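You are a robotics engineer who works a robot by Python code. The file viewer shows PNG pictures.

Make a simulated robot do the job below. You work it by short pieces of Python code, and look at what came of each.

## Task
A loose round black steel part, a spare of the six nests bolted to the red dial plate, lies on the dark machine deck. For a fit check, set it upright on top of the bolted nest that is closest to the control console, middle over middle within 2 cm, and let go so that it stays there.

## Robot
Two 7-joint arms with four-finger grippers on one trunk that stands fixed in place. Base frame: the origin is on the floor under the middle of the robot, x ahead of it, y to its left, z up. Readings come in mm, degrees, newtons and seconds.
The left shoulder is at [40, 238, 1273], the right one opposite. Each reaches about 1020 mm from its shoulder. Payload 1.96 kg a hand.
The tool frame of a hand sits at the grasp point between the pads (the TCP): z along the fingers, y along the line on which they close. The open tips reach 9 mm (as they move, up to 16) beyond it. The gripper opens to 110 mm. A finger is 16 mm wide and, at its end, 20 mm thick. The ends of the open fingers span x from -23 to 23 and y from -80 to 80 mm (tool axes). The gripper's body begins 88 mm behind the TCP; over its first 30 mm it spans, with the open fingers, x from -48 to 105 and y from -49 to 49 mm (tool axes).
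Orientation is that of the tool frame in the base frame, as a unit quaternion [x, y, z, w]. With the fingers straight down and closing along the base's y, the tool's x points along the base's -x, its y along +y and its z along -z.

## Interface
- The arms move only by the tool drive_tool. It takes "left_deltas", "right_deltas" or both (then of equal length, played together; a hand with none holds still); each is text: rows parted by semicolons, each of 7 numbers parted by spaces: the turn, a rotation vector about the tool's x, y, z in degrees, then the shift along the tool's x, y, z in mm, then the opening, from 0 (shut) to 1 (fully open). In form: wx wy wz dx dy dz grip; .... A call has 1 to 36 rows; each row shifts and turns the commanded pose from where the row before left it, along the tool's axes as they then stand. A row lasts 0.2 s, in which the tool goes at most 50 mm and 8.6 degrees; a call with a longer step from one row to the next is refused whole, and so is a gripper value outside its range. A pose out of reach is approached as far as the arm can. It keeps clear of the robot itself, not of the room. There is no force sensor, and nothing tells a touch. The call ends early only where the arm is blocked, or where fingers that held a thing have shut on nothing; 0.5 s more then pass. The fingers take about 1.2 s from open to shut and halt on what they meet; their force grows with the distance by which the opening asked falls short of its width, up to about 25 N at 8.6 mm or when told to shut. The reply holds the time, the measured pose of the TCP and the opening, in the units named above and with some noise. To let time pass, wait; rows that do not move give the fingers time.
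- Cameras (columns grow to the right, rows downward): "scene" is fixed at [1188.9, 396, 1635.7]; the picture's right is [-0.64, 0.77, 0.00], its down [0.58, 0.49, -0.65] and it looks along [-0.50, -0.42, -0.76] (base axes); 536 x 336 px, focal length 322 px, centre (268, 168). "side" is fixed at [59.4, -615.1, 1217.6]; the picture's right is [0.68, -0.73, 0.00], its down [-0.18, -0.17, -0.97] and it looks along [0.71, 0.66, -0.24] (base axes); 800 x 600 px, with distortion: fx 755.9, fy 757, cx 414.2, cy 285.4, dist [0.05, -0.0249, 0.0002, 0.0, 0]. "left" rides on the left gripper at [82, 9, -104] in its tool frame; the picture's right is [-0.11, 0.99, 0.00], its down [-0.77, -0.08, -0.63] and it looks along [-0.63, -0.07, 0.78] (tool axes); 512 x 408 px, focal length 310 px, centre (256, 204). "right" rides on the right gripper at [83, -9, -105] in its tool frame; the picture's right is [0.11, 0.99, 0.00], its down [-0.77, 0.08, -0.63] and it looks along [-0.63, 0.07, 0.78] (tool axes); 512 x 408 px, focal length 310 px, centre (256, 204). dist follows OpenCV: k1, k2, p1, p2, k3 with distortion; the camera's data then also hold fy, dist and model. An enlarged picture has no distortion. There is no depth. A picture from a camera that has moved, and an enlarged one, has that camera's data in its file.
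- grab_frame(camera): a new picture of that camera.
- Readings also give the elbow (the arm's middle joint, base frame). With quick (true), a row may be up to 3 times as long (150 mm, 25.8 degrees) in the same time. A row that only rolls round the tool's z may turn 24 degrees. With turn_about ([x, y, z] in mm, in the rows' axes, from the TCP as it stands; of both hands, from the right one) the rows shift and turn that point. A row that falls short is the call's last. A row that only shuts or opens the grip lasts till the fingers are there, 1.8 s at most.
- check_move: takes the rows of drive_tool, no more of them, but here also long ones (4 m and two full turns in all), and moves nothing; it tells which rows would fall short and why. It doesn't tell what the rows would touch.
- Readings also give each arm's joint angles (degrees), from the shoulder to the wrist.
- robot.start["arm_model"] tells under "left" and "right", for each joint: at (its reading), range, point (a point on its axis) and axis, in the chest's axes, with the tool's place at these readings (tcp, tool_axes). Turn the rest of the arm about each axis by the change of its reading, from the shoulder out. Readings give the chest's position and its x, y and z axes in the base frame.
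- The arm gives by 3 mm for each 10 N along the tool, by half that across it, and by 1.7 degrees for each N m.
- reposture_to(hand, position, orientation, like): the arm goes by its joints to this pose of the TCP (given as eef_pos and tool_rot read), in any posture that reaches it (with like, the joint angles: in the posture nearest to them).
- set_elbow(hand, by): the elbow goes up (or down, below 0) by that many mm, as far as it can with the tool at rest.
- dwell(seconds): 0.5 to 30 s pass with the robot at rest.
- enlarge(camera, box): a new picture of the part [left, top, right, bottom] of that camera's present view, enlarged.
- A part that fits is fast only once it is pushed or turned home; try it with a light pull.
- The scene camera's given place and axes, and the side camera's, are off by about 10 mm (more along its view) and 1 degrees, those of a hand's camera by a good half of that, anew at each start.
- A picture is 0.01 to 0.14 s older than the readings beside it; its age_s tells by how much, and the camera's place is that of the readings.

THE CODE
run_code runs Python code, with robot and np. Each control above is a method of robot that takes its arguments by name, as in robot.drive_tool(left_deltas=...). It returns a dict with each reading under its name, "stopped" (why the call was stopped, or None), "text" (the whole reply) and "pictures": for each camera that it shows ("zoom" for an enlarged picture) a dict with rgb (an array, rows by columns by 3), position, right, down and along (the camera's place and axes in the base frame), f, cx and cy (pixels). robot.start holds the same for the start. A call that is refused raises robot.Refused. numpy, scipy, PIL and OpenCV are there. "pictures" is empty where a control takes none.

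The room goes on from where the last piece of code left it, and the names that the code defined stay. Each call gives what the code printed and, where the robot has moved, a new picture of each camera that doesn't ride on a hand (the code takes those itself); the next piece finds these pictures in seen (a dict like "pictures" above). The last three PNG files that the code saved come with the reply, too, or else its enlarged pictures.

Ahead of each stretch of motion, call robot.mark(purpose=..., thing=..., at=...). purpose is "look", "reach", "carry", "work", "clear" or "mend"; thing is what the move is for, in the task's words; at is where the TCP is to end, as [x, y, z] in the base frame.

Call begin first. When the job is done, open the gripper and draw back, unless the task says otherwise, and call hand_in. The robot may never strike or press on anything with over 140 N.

Request:
begin()

```text
The code runs in /workdir/runs/start0.
time_s: 0.0
left_eef_pos: [411.9, 174.4, 1186.7]
left_tool_rot: [0.044, 0.999, -0.001, 0.0]
left_opening: 109.8
left_joint angles: [100.6, 42.2, -77.3, 130.0, -114.1, 124.0, -137.8]
left_elbow: [382.5, 511.9, 1342.5]
right_eef_pos: [448.7, -276.9, 1131.4]
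right_tool_rot: [0.045, 0.999, 0.001, 0.0]
right_opening: 110.2
right_joint angles: [100.8, 56.4, -88.7, 126.8, -117.8, 116.2, -142.7]
right_elbow: [307.3, -589.3, 1326.0]
chest position: [0.5, 0.2, 1273.8]
chest axes: [[1.0, 0.0, 0.0], [0.0, 1.0, 0.0], [0.0, 0.0, 1.0]]
at 0 s; pictures: scene, side
```

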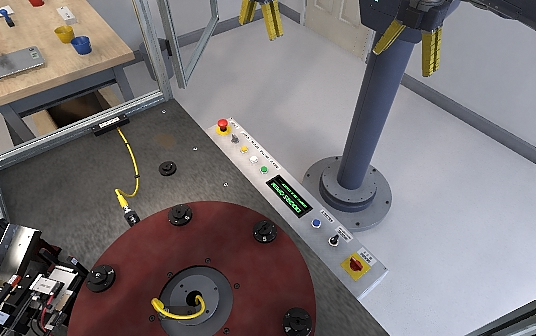

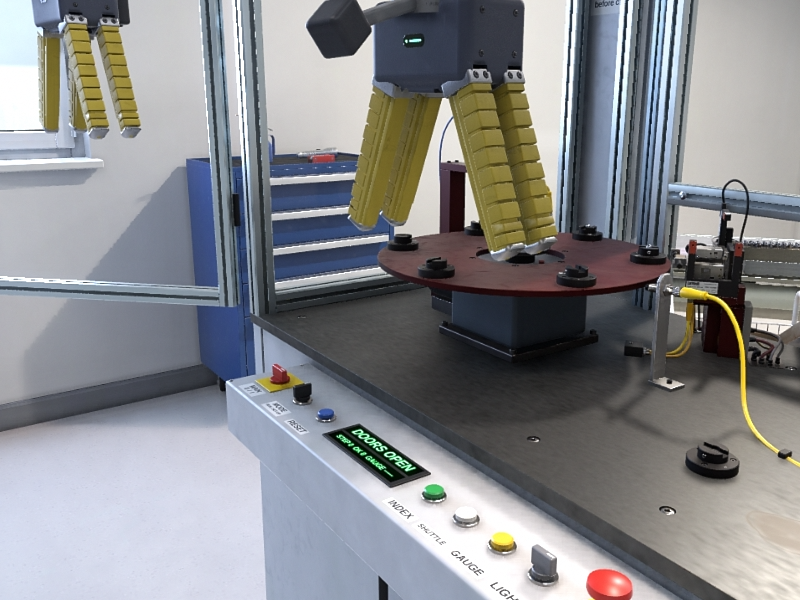

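```python
from PIL import Image
import cv2, json
print(robot.start.keys())
print({k:(v if k!='pictures' else None) for k,v in robot.start.items()})
for c,p in robot.start['pictures'].items():
    print(c,{k:v for k,v in p.items() if k!='rgb'})
def save(p,name,s=1):
    im=Image.fromarray(p['rgb'])
    if s!=1: im=im.resize((int(im.width*s),int(im.height*s)),Image.LANCZOS)
    im.save(name)
save(robot.start['pictures']['scene'],'scene.png',2.5)
z1=robot.enlarge(camera='side',box=[662,420,762,495])
z2=robot.enlarge(camera='side',box=[370,190,690,330])
save(z1['pictures']['zoom'],'z1.png');save(z2['pictures']['zoom'],'z2.png')
for z in (z1,z2): print({k:(v if k!='rgb' else v.shape) for k,v in z['pictures']['zoom'].items()})
```

```text
dict_keys(['stopped', 'text', 'time_s', 'left_eef_pos', 'left_tool_rot', 'left_opening', 'left_joint angles', 'left_elbow', 'right_eef_pos', 'right_tool_rot', 'right_opening', 'right_joint angles', 'right_elbow', 'chest position', 'chest axes', 'pictures', 'arm_model'])
{'stopped': None, 'text': 'time_s: 0.0\nleft_eef_pos: [411.9, 174.4, 1186.7]\nleft_tool_rot: [0.044, 0.999, -0.001, 0.0]\nleft_opening: 109.8\nleft_joint angles: [100.6, 42.2, -77.3, 130.0, -114.1, 124.0, -137.8]\nleft_elbow: [382.5, 511.9, 1342.5]\nright_eef_pos: [448.7, -276.9, 1131.4]\nright_tool_rot: [0.045, 0.999, 0.001, 0.0]\nright_opening: 110.2\nright_joint angles: [100.8, 56.4, -88.7, 126.8, -117.8, 116.2, -142.7]\nright_elbow: [307.3, -589.3, 1326.0]\nchest position: [0.5, 0.2, 1273.8]\nchest axes: [[1.0, 0.0, 0.0], [0.0, 1.0, 0.0], [0.0, 0.0, 1.0]]', 'time_s': 0.0, 'left_eef_pos': [411.9, 174.4, 1186.7], 'left_tool_rot': [0.044, 0.999, -0.001, 0.0], 'left_opening': 109.8, 'left_joint angles': [100.6, 42.2, -77.3, 130.0, -114.1, 124.0, -137.8], 'left_elbow': [382.5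, 511.9, 1342.5], 'right_eef_pos': [448.7, -276.9, 1131.4], 'right_tool_rot': [0.045, 0.999, 0.001, 0.0], 'right_opening': 110.2, 'right_joint angles': [100.8, 56.4, -88.7, 126.8, -117.8, 116.2, -142.7], 'right_elbow': [307.3, -589.3, 1326.0], 'chest position': [0.5, 0.2, 1273.8], 'chest axes': [[1.0, 0.0, 0.0], [0.0, 1.0, 0.0], [0.0, 0.0, 1.0]], 'pictures': None, 'arm_model': {'left': {'at': [100.59, 42.18, -77.27, 130.03, -114.13, 123.95, -137.81], 'range': [[-66.0, 170.0], [-23.0, 147.0], [-147.0, 147.0], [2.0, 144.0], [-164.0, 164.0], [-164.0, 164.0], [-172.0, 172.0]], 'point': [[40.0, 161.1, 0.0], [40.0, 238.3, 0.0], [136.7, 327.5, 18.1], [382.3, 511.6, 71.4], [412.9, 404.9, 100.8], [411.3, 174.8, 140.6], [411.3, 174.7, 85.6]], 'axis': [[0.0, -1.0, 0.0], [-0.1838, 0.0, 0.983], [-0.7284, -0.6715, -0.1362], [0.3247, -0.1633, -0.9316], [0.0064, 0.9853, -0.1705], [0.6357, 0.5897, 0.4982], [0.0013, 0.0019, 1.0]], 'slides': [False, False, False, False, False, False, False], 'tcp': [411.0, 174.3, -87.3], 'tool_axes': [[-0.9962, 0.0867, 0.0011], [0.0867, 0.9962, -0.002], [-0.0013, -0.0019, -1.0]]}, 'right': {'at': [100.81, 56.4, -88.66, 126.8, -117.78, 116.23, -142.71], 'range': [[-66.0, 170.0], [-23.0, 147.0], [-147.0, 147.0], [2.0, 144.0], [-164.0, 164.0], [-164.0, 164.0], [-172.0, 172.0]], 'point': [[40.0, -161.1, 0.0], [40.0, -238.3, 0.0], [112.2, -348.9, 13.8], [307.4, -588.6, 51.9], [373.8, -496.2, 67.1], [449.9, -276.2, 86.1], [449.9, -276.2, 31.1]], 'axis': [[0.0, -1.0, 0.0], [0.1876, 0.0, -0.9822], [0.5436, -0.8329, 0.1038], [-0.2066, -0.0129, 0.9783], [0.3258, 0.942, 0.0812], [-0.4605, 0.7334, -0.5001], [-0.0001, 0.0, -1.0]], 'slides': [False, False, False, False, False, False, False], 'tcp': [449.8, -276.1, -141.8], 'tool_axes': [[-0.9959, 0.0901, 0.0001], [0.0901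, 0.9959, 0.0], [-0.0001, 0.0, -1.0]]}}}
scene {'position': array([1188.9,  396. , 1635.7]), 'right': array([-0.6419,  0.7668,  0.    ]), 'down': array([ 0.5827,  0.4878, -0.65  ]), 'along': array([-0.4984, -0.4172, -0.7599]), 'f': 322.4, 'cx': 268.0, 'cy': 168.0, 'age_s': 0.071}
right {'position': array([ 367.2, -277. , 1236.2]), 'right': array([-0.0164,  0.9999, -0.001 ]), 'down': array([0.7761, 0.0134, 0.6305]), 'along': array([ 0.6304,  0.0096, -0.7763]), 'f': 310.4, 'cx': 256.0, 'cy': 204.0, 'age_s': 0.088}
left {'position': array([ 329.6,  190.8, 1290.6]), 'right': array([ 0.1921,  0.9813, -0.0016]), 'down': array([ 0.7632, -0.1484,  0.6289]), 'along': array([ 0.6171, -0.122 , -0.7774]), 'f': 310.4, 'cx': 256.0, 'cy': 204.0, 'age_s': 0.073}
side {'position': array([  59.4, -615.1, 1217.6]), 'right': array([ 0.6828, -0.7306,  0.    ]), 'down': array([-0.1778, -0.1662, -0.9699]), 'along': array([ 0.7086,  0.6623, -0.2434]), 'f': 755.9, 'cx': 414.2, 'cy': 285.4, 'fy': 757.0, 'dist': array([ 0.05  , -0.0249,  0.0002,  0.    ,  0.    ]), 'model': 'radial', 'age_s': 0.079}
{'position': array([  59.4, -615.1, 1217.6]), 'right': array([ 0.6828, -0.7306,  0.    ]), 'down': array([-0.1778, -0.1662, -0.9699]), 'along': array([ 0.7086,  0.6623, -0.2434]), 'f': 6101.0, 'cx': -1980.6, 'cy': -1073.5, 'age_s': 0.079, 'rgb': (602, 800, 3)}
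{'position': array([  59.4, -615.1, 1217.6]), 'right': array([ 0.6828, -0.7306,  0.    ]), 'down': array([-0.1778, -0.1662, -0.9699]), 'along': array([ 0.7086,  0.6623, -0.2434]), 'f': 1899.7, 'cx': 110.9, 'cy': 364.4, 'age_s': 0.079, 'rgb': (602, 800, 3)}
at 0 s; pictures: scene.png, z1.png, z2.png
```

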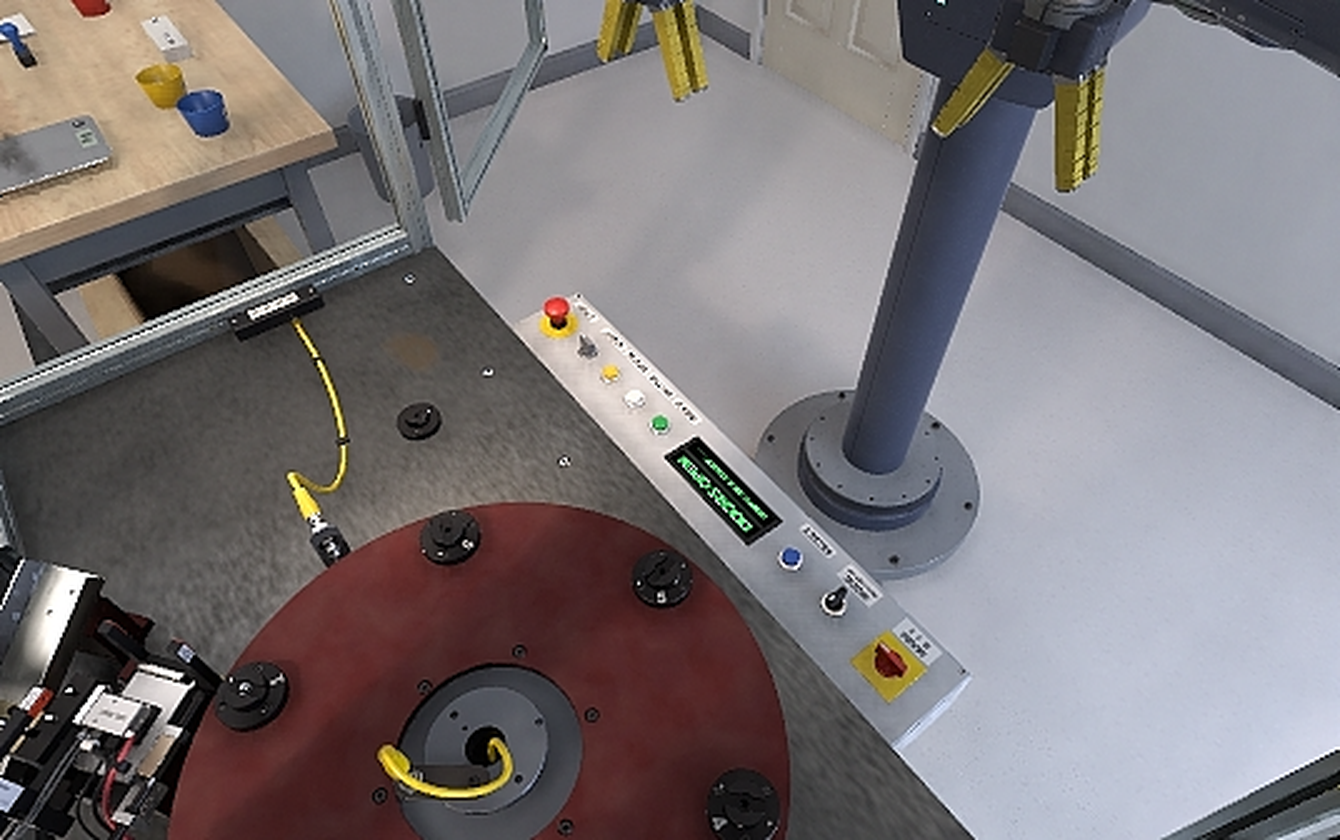

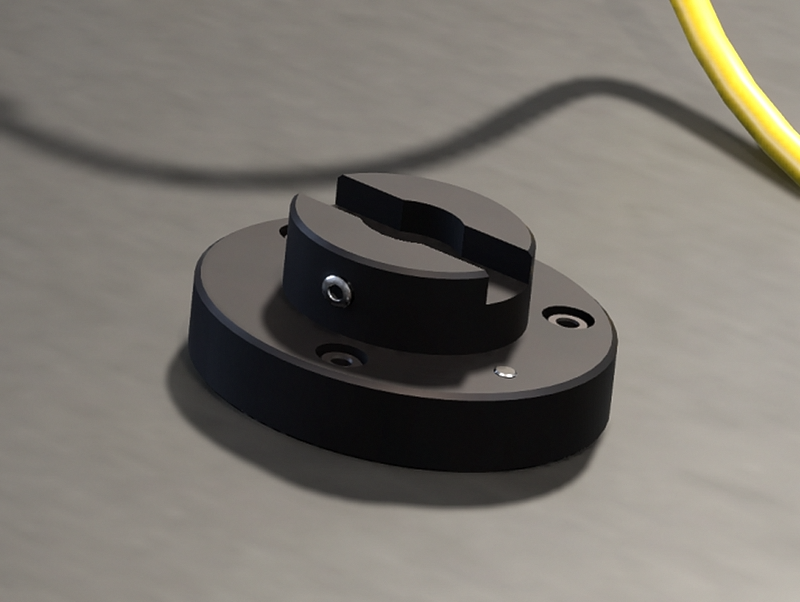

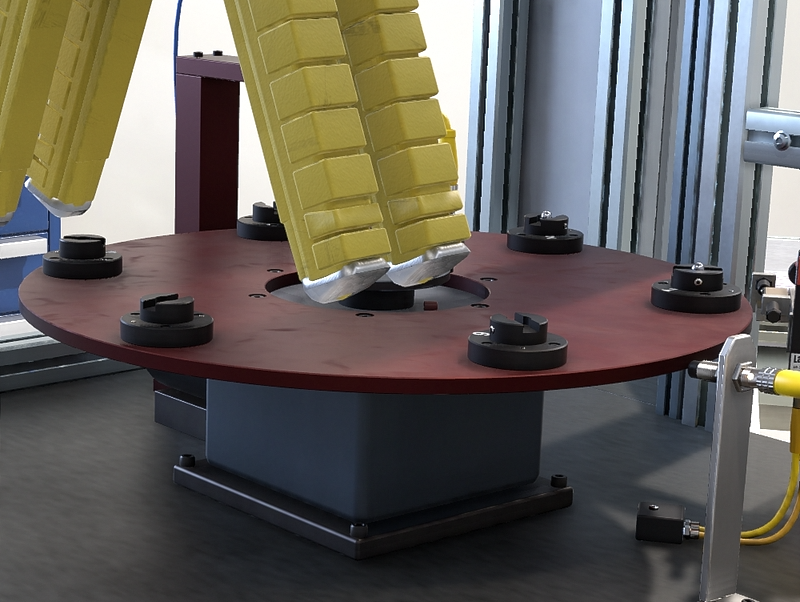

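```python
P0=dict(robot.start['pictures'])
save(P0['right'],'r.png',2);save(P0['left'],'l.png',2)
z3=robot.enlarge(camera='scene',box=[140,145,300,255])
save(z3['pictures']['zoom'],'z3.png')
print({k:(v if k!='rgb' else v.shape) for k,v in z3['pictures']['zoom'].items()})
```

```text
{'position': array([1188.9,  396. , 1635.7]), 'right': array([-0.6419,  0.7668,  0.    ]), 'down': array([ 0.5827,  0.4878, -0.65  ]), 'along': array([-0.4984, -0.4172, -0.7599]), 'f': 984.9, 'cx': 414.6, 'cy': 70.3, 'age_s': 0.071, 'rgb': (336, 536, 3)}
at 0 s; pictures: r.png, l.png, z3.png
```

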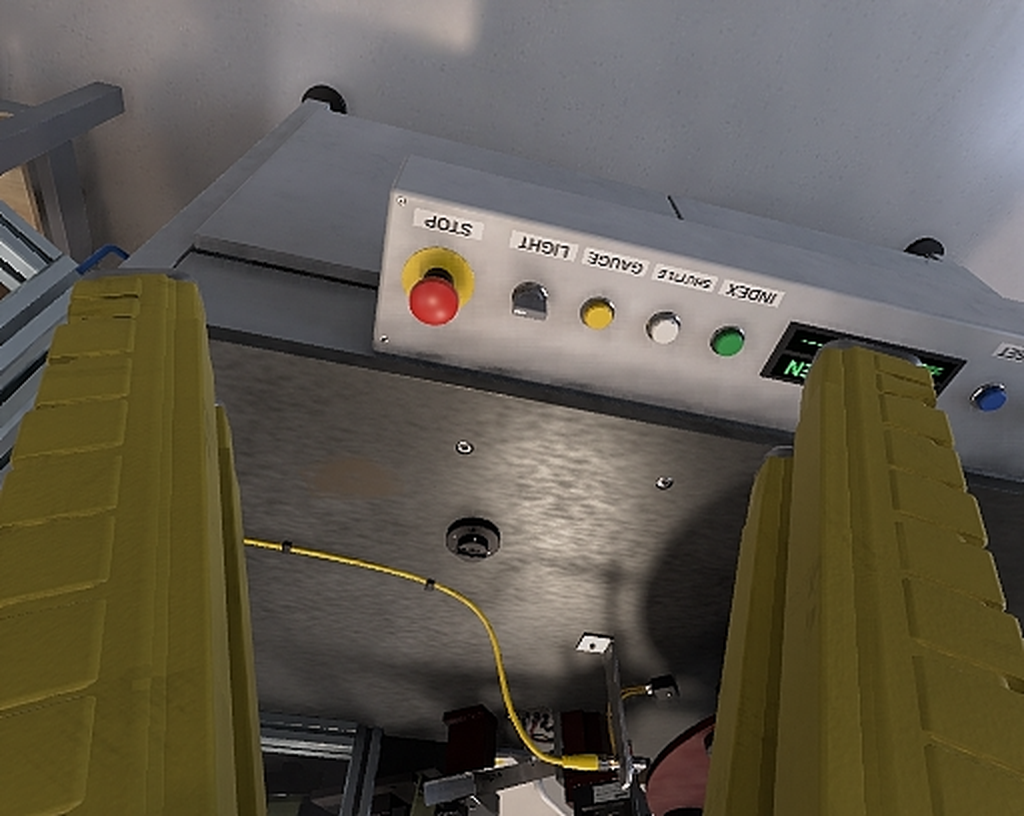

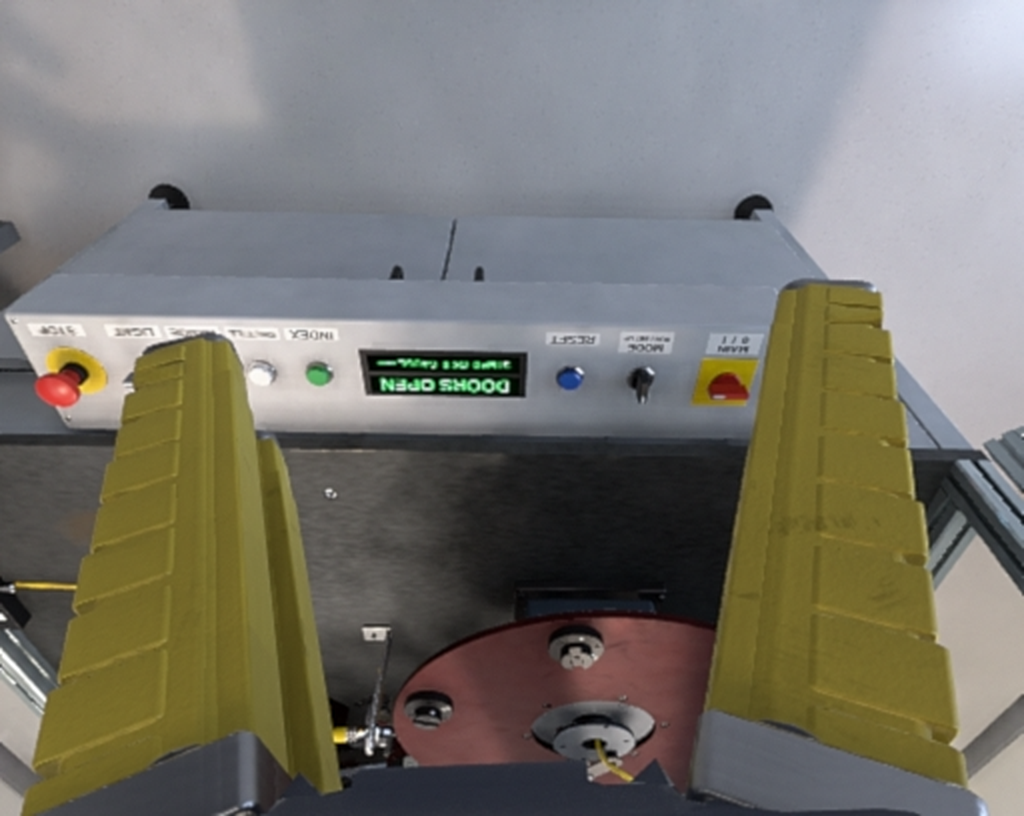

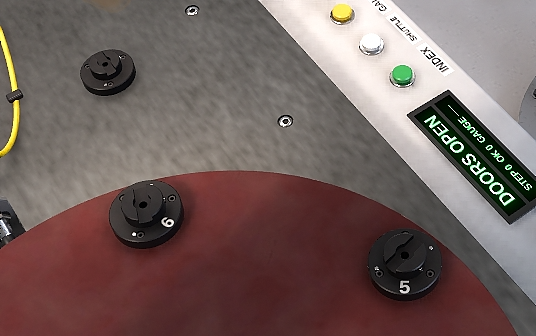

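```python
def zoom(cam,cx,cy,w,name=None):
    sz={'scene':(536,336),'side':(800,600),'left':(512,408),'right':(512,408)}[cam]
    h=w*sz[1]/sz[0]
    z=robot.enlarge(camera=cam,box=[cx-w/2,cy-h/2,cx+w/2,cy+h/2])['pictures']['zoom']
    if name: save(z,name)
    return z
def tile(zs,name,cols=2,w=None):
    W=max(z['rgb'].shape[1] for z in zs);H=max(z['rgb'].shape[0] for z in zs)
    rows=(len(zs)+cols-1)//cols
    T=np.zeros((rows*H,cols*W,3),np.uint8)
    for i,z in enumerate(zs):
        a=z['rgb'];T[(i//cols)*H:(i//cols)*H+a.shape[0],(i%cols)*W:(i%cols)*W+a.shape[1]]=a
    Image.fromarray(T).save(name); print(name,'tile',W,H)
Z={}
Z['sc_sp']=zoom('scene',168,168,50)
Z['sc_n5']=zoom('scene',265,231,50)
Z['r_sp']=zoom('right',237,270,60)
Z['l_n5']=zoom('left',288,324,60)
Z['si_n5']=zoom('side',436,268,80)
Z['si_sp']=z1['pictures']['zoom']
tile([Z['sc_sp'],Z['sc_n5']],'a.png')
tile([Z['r_sp'],Z['l_n5']],'b.png')
save(Z['si_n5'],'c.png')
```

```text
a.png tile 536 336
b.png tile 512 408
at 0 s; pictures: a.png, b.png, c.png
```

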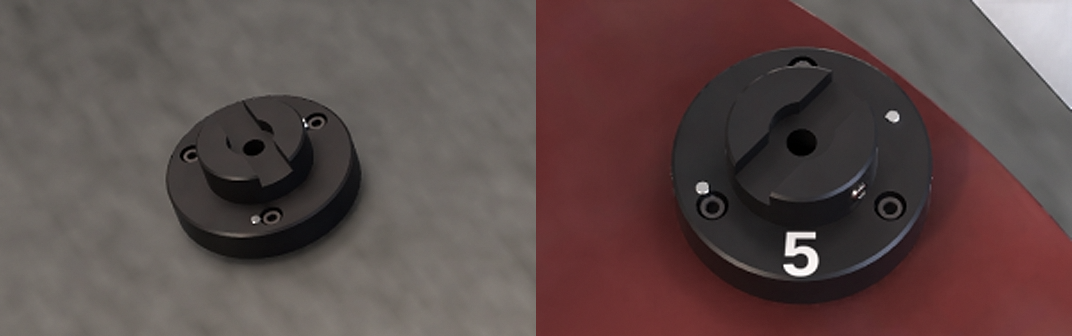

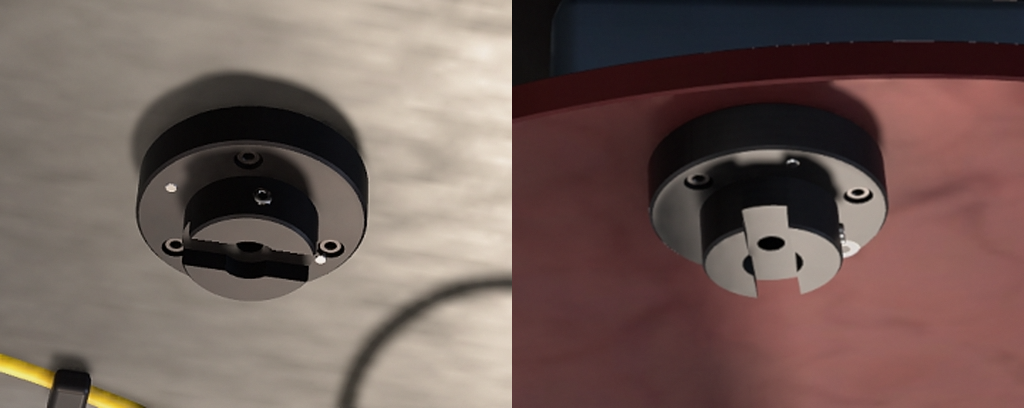

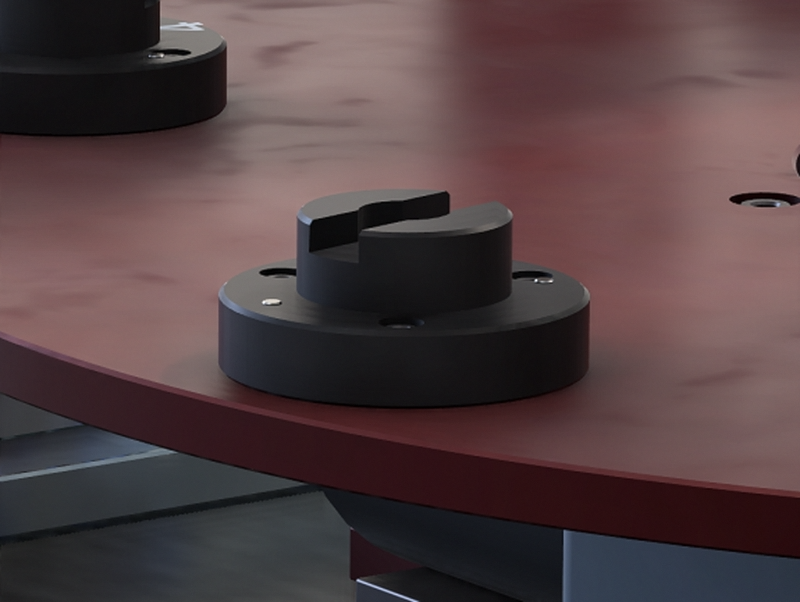

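```python
from scipy.spatial.transform import Rotation as R
from scipy.optimize import least_squares
def ray(p,u,v):
    if 'dist' in p:
        K=np.array([[p['f'],0,p['cx']],[0,p['fy'],p['cy']],[0,0,1]])
        x,y=cv2.undistortPoints(np.array([[[u,v]]],float),K,np.array(p['dist']))[0,0]
    else:
        x=(u-p['cx'])/p['f'];y=(v-p['cy'])/p['f']
    d=p['right']*x+p['down']*y+p['along'];return np.array(p['position']),d/np.linalg.norm(d)
def tri(obs):
    A=np.zeros((3,3));b=np.zeros(3);rs=[ray(*o) for o in obs]
    for o,d in rs:
        M=np.eye(3)-np.outer(d,d);A+=M;b+=M@o
    X=np.linalg.solve(A,b)
    return X.round(1),[round(float(np.linalg.norm(np.cross(X-o,d))),1) for o,d in rs]
def proj(p,X):
    d=np.array(X)-p['position'];x=d@p['right']/(d@p['along']);y=d@p['down']/(d@p['along'])
    if 'dist' in p:
        r2=x*x+y*y;k=1+p['dist'][0]*r2+p['dist'][1]*r2*r2;x=x*k;y=y*k
    return np.stack([p['cx']+p['f']*x,p['cy']+p.get('fy',p['f'])*y],-1)
def onz(p,u,v,z):
    o,d=ray(p,u,v);return o+d*(z-o[2])/d[2]
print(tri([(Z['sc_sp'],251,137),(Z['r_sp'],248,257),(Z['si_sp'],413,226)]))
print(tri([(Z['sc_n5'],264,130),(Z['l_n5'],261,263),(Z['si_n5'],405,214)]))
F={'s1':{'scene':(195.3,149),'side':(667,511),'right':(232,223.5)},
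's2':{'scene':(225.5,184.6),'side':(533.5,438.5),'right':(332,241.5),'left':(165,246.5)},
'green':{'scene':(264,169.5),'side':(433,491),'right':(364,171),'left':(159,187)},
'blue':{'scene':(316.4,222.5),'side':(325.5,413),'right':(495,199),'left':(285,189)},
'stop':{'scene':(222.7,123),'side':(609,582),'right':(217,151),'left':(29,195)},
'n6':{'scene':(180,213),'side':(577,269),'left':(213,358)}}
for k,v in F.items(): print(k,tri([(P0[c],*uv) for c,uv in v.items()]))
ZF={}
for k,v in F.items():
    for c,uv in v.items():
        w={'scene':536,'side':800,'left':512,'right':512}[c]/ (16 if c!='side' else 12)
        try: ZF[k,c]=zoom(c,uv[0],min(uv[1],570),w)
        except Exception as e: print(k,c,e)
def small(z,W=400):
    s=W/z['rgb'].shape[1];q=dict(z);q['rgb']=cv2.resize(z['rgb'],None,fx=s,fy=s,interpolation=cv2.INTER_AREA)
    q['f']=z['f']*s;q['cx']=z['cx']*s;q['cy']=z['cy']*s;return q
ZF={k:small(z) for k,z in ZF.items()}
ks=list(ZF.keys());print(ks)
tile([ZF[k] for k in ks[:7]],'a.png',3);tile([ZF[k] for k in ks[7:15]],'b.png',3);tile([ZF[k] for k in ks[15:]],'c.png',3)
```

```text
(array([ 873. , -313.3,  833.5]), [6.0, 9.2, 9.1])
(array([905.9, 140.3, 974.8]), [6.8, 2.1, 8.1])
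s1 (array([ 750.2, -317.9,  808.6]), [7.5, 8.8, 9.2])
s2 (array([ 798.1, -119.9,  806.1]), [9.8, 9.2, 8.1, 7.9])
green (array([653.7, -81.8, 778.3]), [11.5, 8.5, 7.3, 6.8])
blue (array([709.9, 174.8, 779.3]), [10.2, 7.4, 7.4, 1.9])
stop (array([ 602.1, -331.6,  808.7]), [14.8, 10.1, 6.4, 13.0])
n6 (array([1004.7,  -44.8,  968.8]), [6.2, 9.4, 5.2])
[('s1', 'scene'), ('s1', 'side'), ('s1', 'right'), ('s2', 'scene'), ('s2', 'side'), ('s2', 'right'), ('s2', 'left'), ('green', 'scene'), ('green', 'side'), ('green', 'right'), ('green', 'left'), ('blue', 'scene'), ('blue', 'side'), ('blue', 'right'), ('blue', 'left'), ('stop', 'scene'), ('stop', 'side'), ('stop', 'right'), ('stop', 'left'), ('n6', 'scene'), ('n6', 'side'), ('n6', 'left')]
a.png tile 400 319
b.png tile 400 319
c.png tile 400 319
at 0 s; pictures: a.png, b.png, c.png
```

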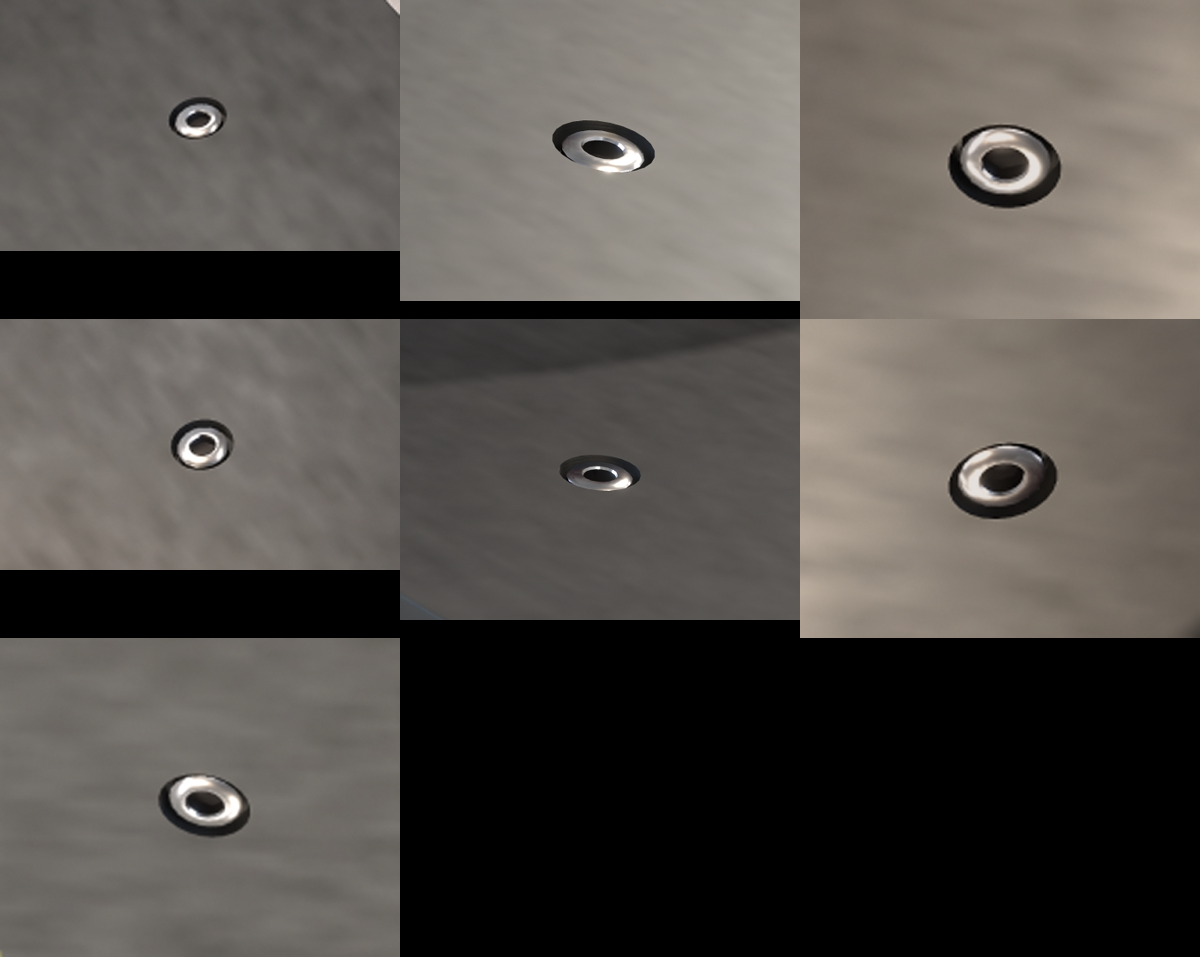

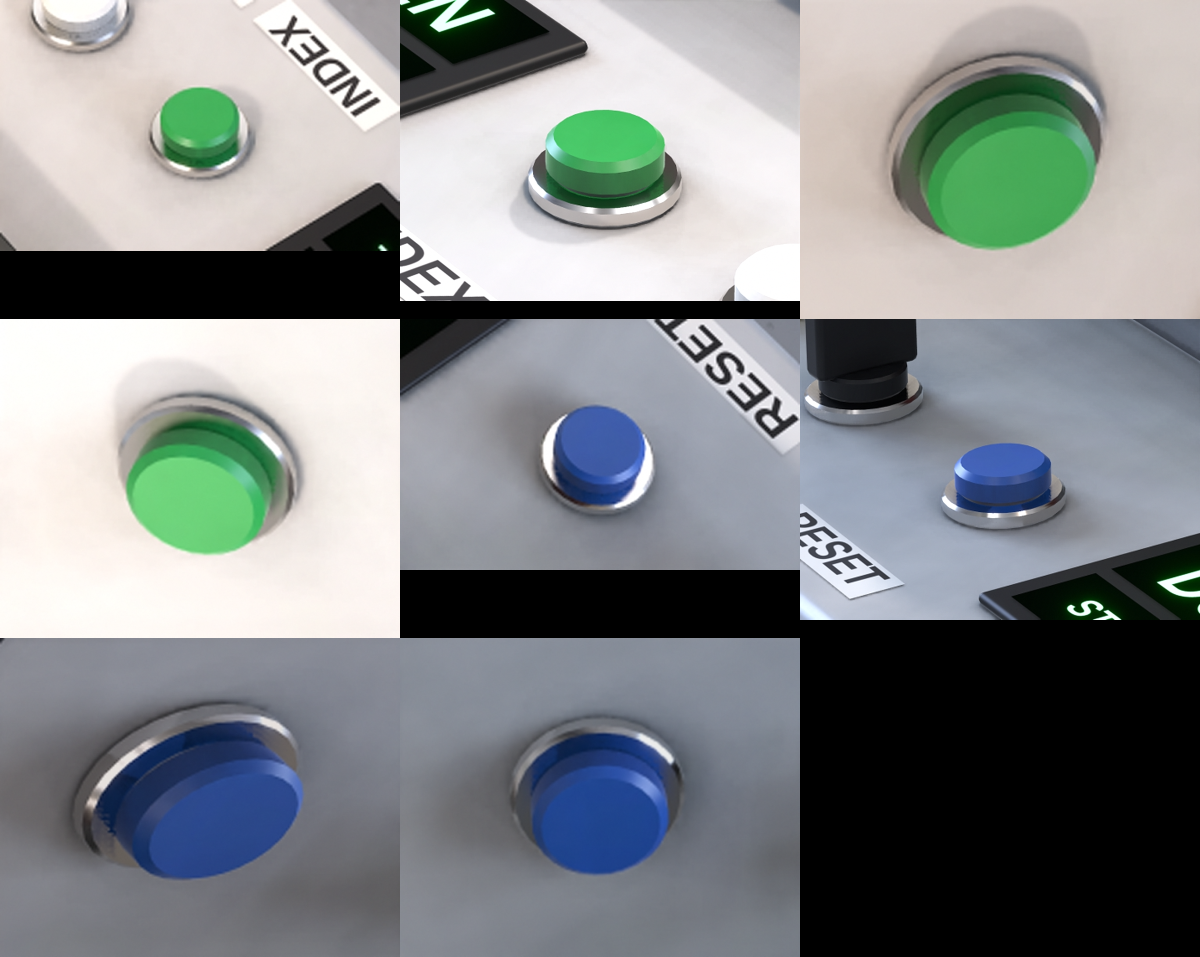

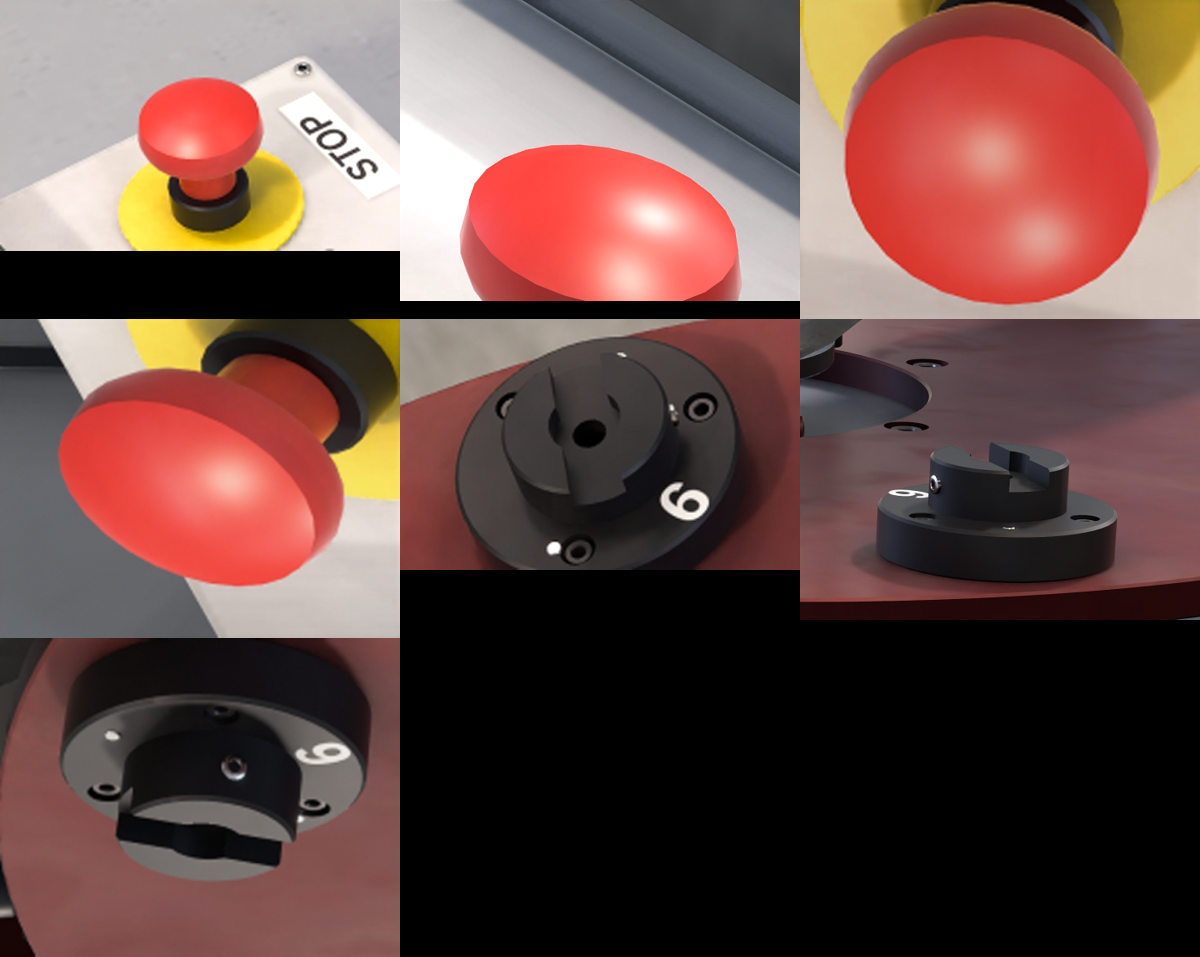

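```python
OBS=[]
def add(k,c,p,u,v,sig=0.0006): OBS.append((k,c,p,u,v,sig))
for (k,c),(u,v) in {('s1','scene'):(198,118),('s1','side'):(203.5,146.5),('s1','right'):(205,166),('s2','scene'):(202,126),('s2','side'):(200,154),('s2','right'):(203,162),('s2','left'):(204.5,167),
 ('green','scene'):(199,115),('green','side'):(205,136),('green','right'):(210,186),('green','left'):(195,186),('blue','scene'):(202,122),('blue','side'):(203,141),('blue','right'):(220,190),('blue','left'):(200,190),
 ('stop','side'):(203,225),('stop','right'):(197,170),('stop','left'):(187,174),
 ('n6','scene'):(184,103),('n6','side'):(200,141),('n6','left'):(206,200)}.items(): add(k,c,ZF[k,c],u,v,0.0006 if k!='stop' else 0.0015)
add('sp','scene',Z['sc_sp'],251,137);add('sp','right',Z['r_sp'],248,257);add('sp','side',Z['si_sp'],413,226)
add('n5','scene',Z['sc_n5'],264,130);add('n5','left',Z['l_n5'],261,263);add('n5','side',Z['si_n5'],405,214)
CAMS=['scene','side','left','right']
def corr(p,c6):
    M=np.stack([p['right'],p['down'],p['along']],1)
    M2=M@R.from_rotvec(np.radians(c6[:3])).as_matrix()
    q=dict(p);q['position']=p['position']+M@c6[3:];q['right'],q['down'],q['along']=M2.T;return q
def BA(extra=None,show=True):
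    keys=sorted({o[0] for o in OBS})
    X0=np.concatenate([tri([(o[2],o[3],o[4]) for o in OBS if o[0]==k])[0] for k in keys])
    def unpack(x): return {c:x[6*i:6*i+6] for i,c in enumerate(CAMS)},{k:x[24+3*i:27+3*i] for i,k in enumerate(keys)}
    def res(x):
        C,X=unpack(x);r=[]
        for k,c,p,u,v,s in OBS: r+=list((proj(corr(p,C[c]),X[k])-[u,v])/p['f']/s)
        for c in CAMS:
            s=np.array([.7,.7,.7,7,7,12]) if c in('scene','side') else np.array([.4,.4,.4,4,4,6])
            r+=list(C[c]/s)
        for a,b in(('s1','s2'),('green','blue'),('n5','n6')): r.append((X[a][2]-X[b][2])/0.3)
        if extra: r+=list(extra(C,X))
        return np.array(r)
    s=least_squares(res,np.concatenate([np.zeros(24),X0]))
    C,X=unpack(s.x);sd=np.sqrt(np.diag(np.linalg.inv(s.jac.T@s.jac)));Cs,Xs=unpack(sd)
    if show:
        print('cost',2*s.cost,len(s.fun)-len(s.x))
        for c in C: print(c,C[c].round(2),Cs[c].round(2))
        for k in X: print(k,X[k].round(1),Xs[k].round(1))
        print([(o[0],o[1],s.fun[2*i:2*i+2].round(1)) for i,o in enumerate(OBS) if np.abs(s.fun[2*i:2*i+2]).max()>1.5])
    return C,X
C,X=BA()
Z['si_rt']=zoom('side',455,200,240,'a.png')
Z['si_lt']=zoom('side',90,90,140,'b.png')
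Z['sc_rt']=zoom('scene',261,26,80);Z['sc_lt']=zoom('scene',408,50,100)
tile([small(Z['sc_rt'],1072),small(Z['sc_lt'],1072)],'c.png',1)
```

```text
cost 12.354700655540327 33
scene [-0.91 -0.44 -0.32 -7.45 -0.97  5.75] [0.2  0.2  0.23 4.62 4.86 7.67]
side [ 0.12 -0.18 -0.36  1.77  2.03  7.07] [0.2  0.23 0.18 4.18 4.28 5.83]
left [ 0.07 -0.18 -0.05  1.06  1.05 -9.52] [0.21 0.25 0.18 3.3  3.1  3.89]
right [ 0.38 -0.22 -0.3   0.91 -2.    4.57] [0.27 0.2  0.18 3.16 3.06 3.6 ]
blue [718.1 175.2 773.9] [4.4 3.6 4.7]
green [661.8 -84.1 773.9] [4.  3.  4.6]
n5 [916.2 141.5 973.1] [5.1 3.6 3.9]
n6 [1016.2  -43.8  973.2] [5.6 3.5 3.9]
s1 [ 764.8 -316.6  798.4] [4.6 3.6 4.6]
s2 [ 807.4 -120.7  798.3] [4.7 3.2 4.6]
sp [ 888.5 -311.   823.1] [5.2 3.8 4.5]
stop [ 609.9 -336.2  801.7] [4.  3.6 4.7]
[]
c.png tile 1072 672
at 0 s; pictures: a.png, b.png, c.png
```

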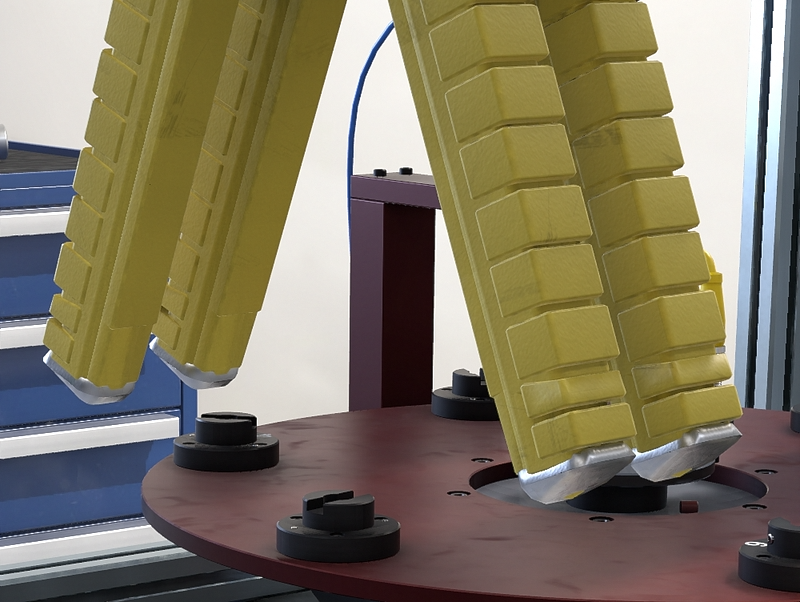

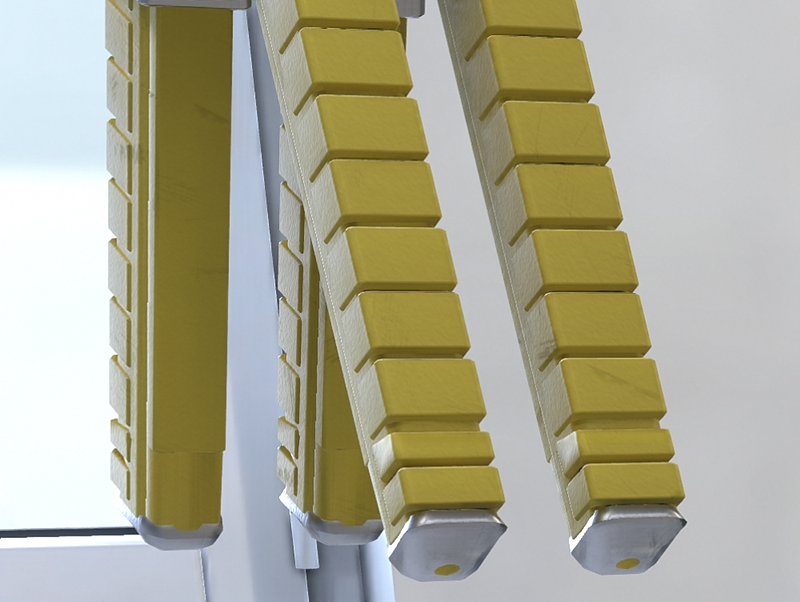

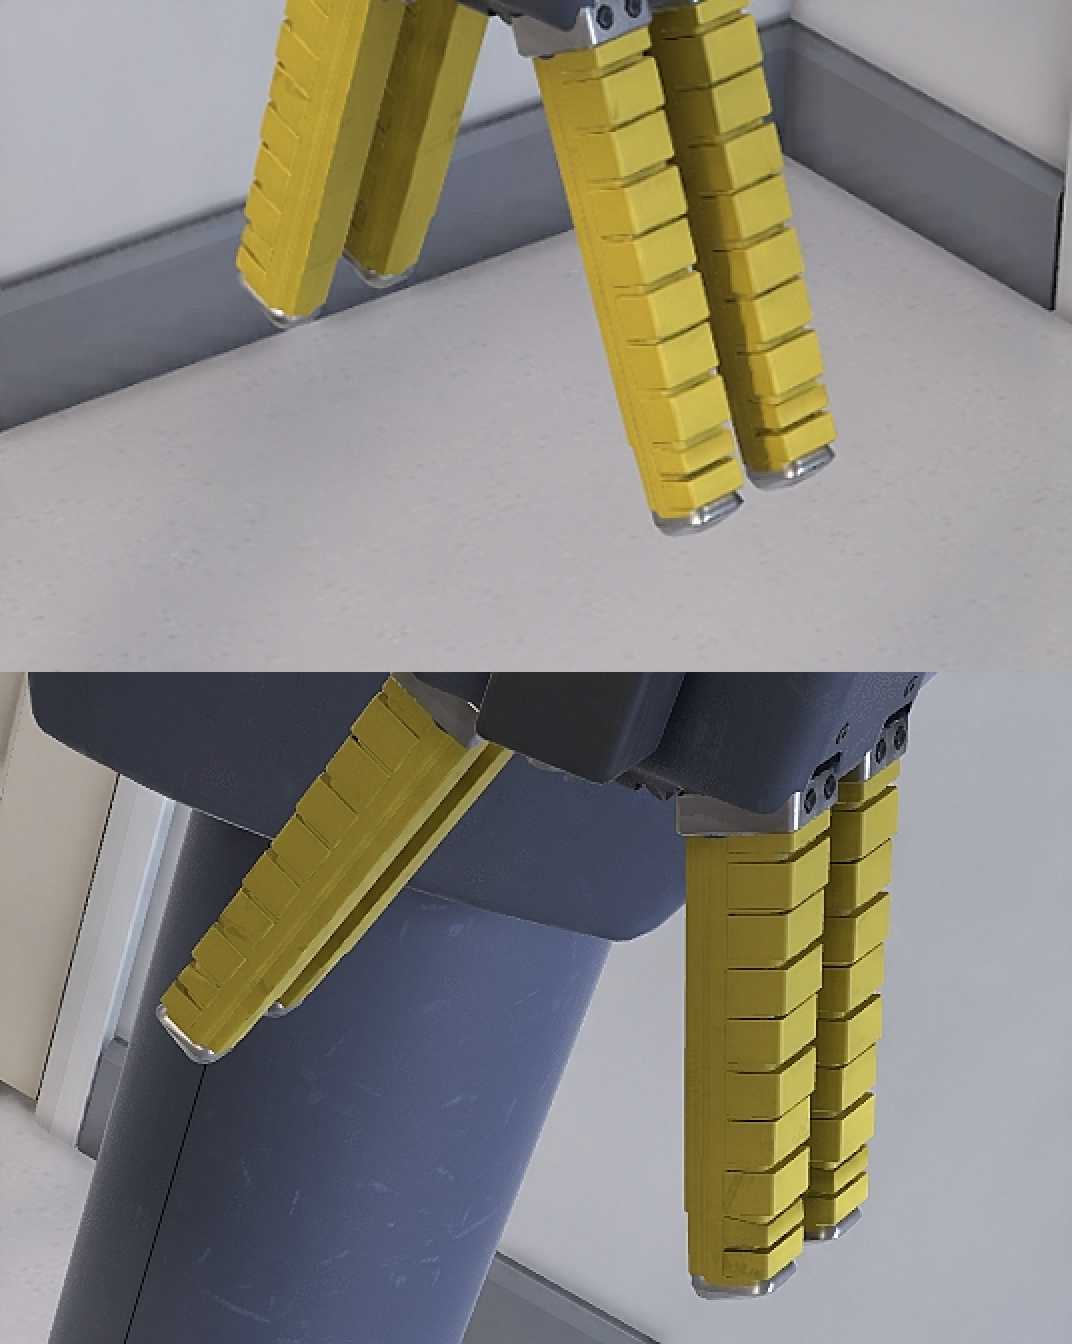

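```python
S=robot.start
def pose(r,h): return np.array(r[h+'_eef_pos'],float),R.from_quat(r[h+'_tool_rot']).as_matrix()
def tw(r,h,v): p,M=pose(r,h);return p+M@np.array(v,float)
srt=small(Z['sc_rt'],1072);slt=small(Z['sc_lt'],1072)
def draw(p,pts,col=(255,0,0),img=None,r=3):
    im=p['rgb'].copy() if img is None else img
    for q in pts:
        u,v=proj(p,q);cv2.circle(im,(int(round(u)),int(round(v))),r,col,-1)
    return im
ims=[]
for p,c,h in((Z['si_rt'],'side','right'),(Z['si_lt'],'side','left'),(srt,'scene','right'),(slt,'scene','left')):
    q=corr(p,C[c]);im=draw(q,[tw(S,h,[x,y,9]) for x in(-23,-7,7,23) for y in(-55,55)])
    im=draw(q,[tw(S,h,[x,y,0]) for x in(-23,-7,7,23) for y in(-80,80)],(0,255,0),im);ims.append({'rgb':im})
tile(ims[:2],'a.png');tile(ims[2:],'b.png',1)
def circ(c,r,z,n=60): return [np.array([c[0]+r*np.cos(t),c[1]+r*np.sin(t),z]) for t in np.linspace(0,2*np.pi,n,endpoint=False)]
def model(p,c,Rf=29,Rb=16.7,hb=12.5,H=25):
    im=draw(p,circ(c,Rb,c[2])+circ(c,Rf,c[2]-hb)+circ(c,Rf,c[2]-H),(0,255,0),r=1);return {'rgb':im}
tile([model(corr(Z['si_sp'],C['side']),X['sp']),model(corr(Z['si_n5'],C['side']),X['n5']),model(corr(Z['r_sp'],C['right']),X['sp']),model(corr(Z['sc_n5'],C['scene']),X['n5'])],'c.png')
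```

```text
a.png tile 800 602
b.png tile 1072 672
c.png tile 800 602
at 0 s; pictures: a.png, b.png, c.png
```

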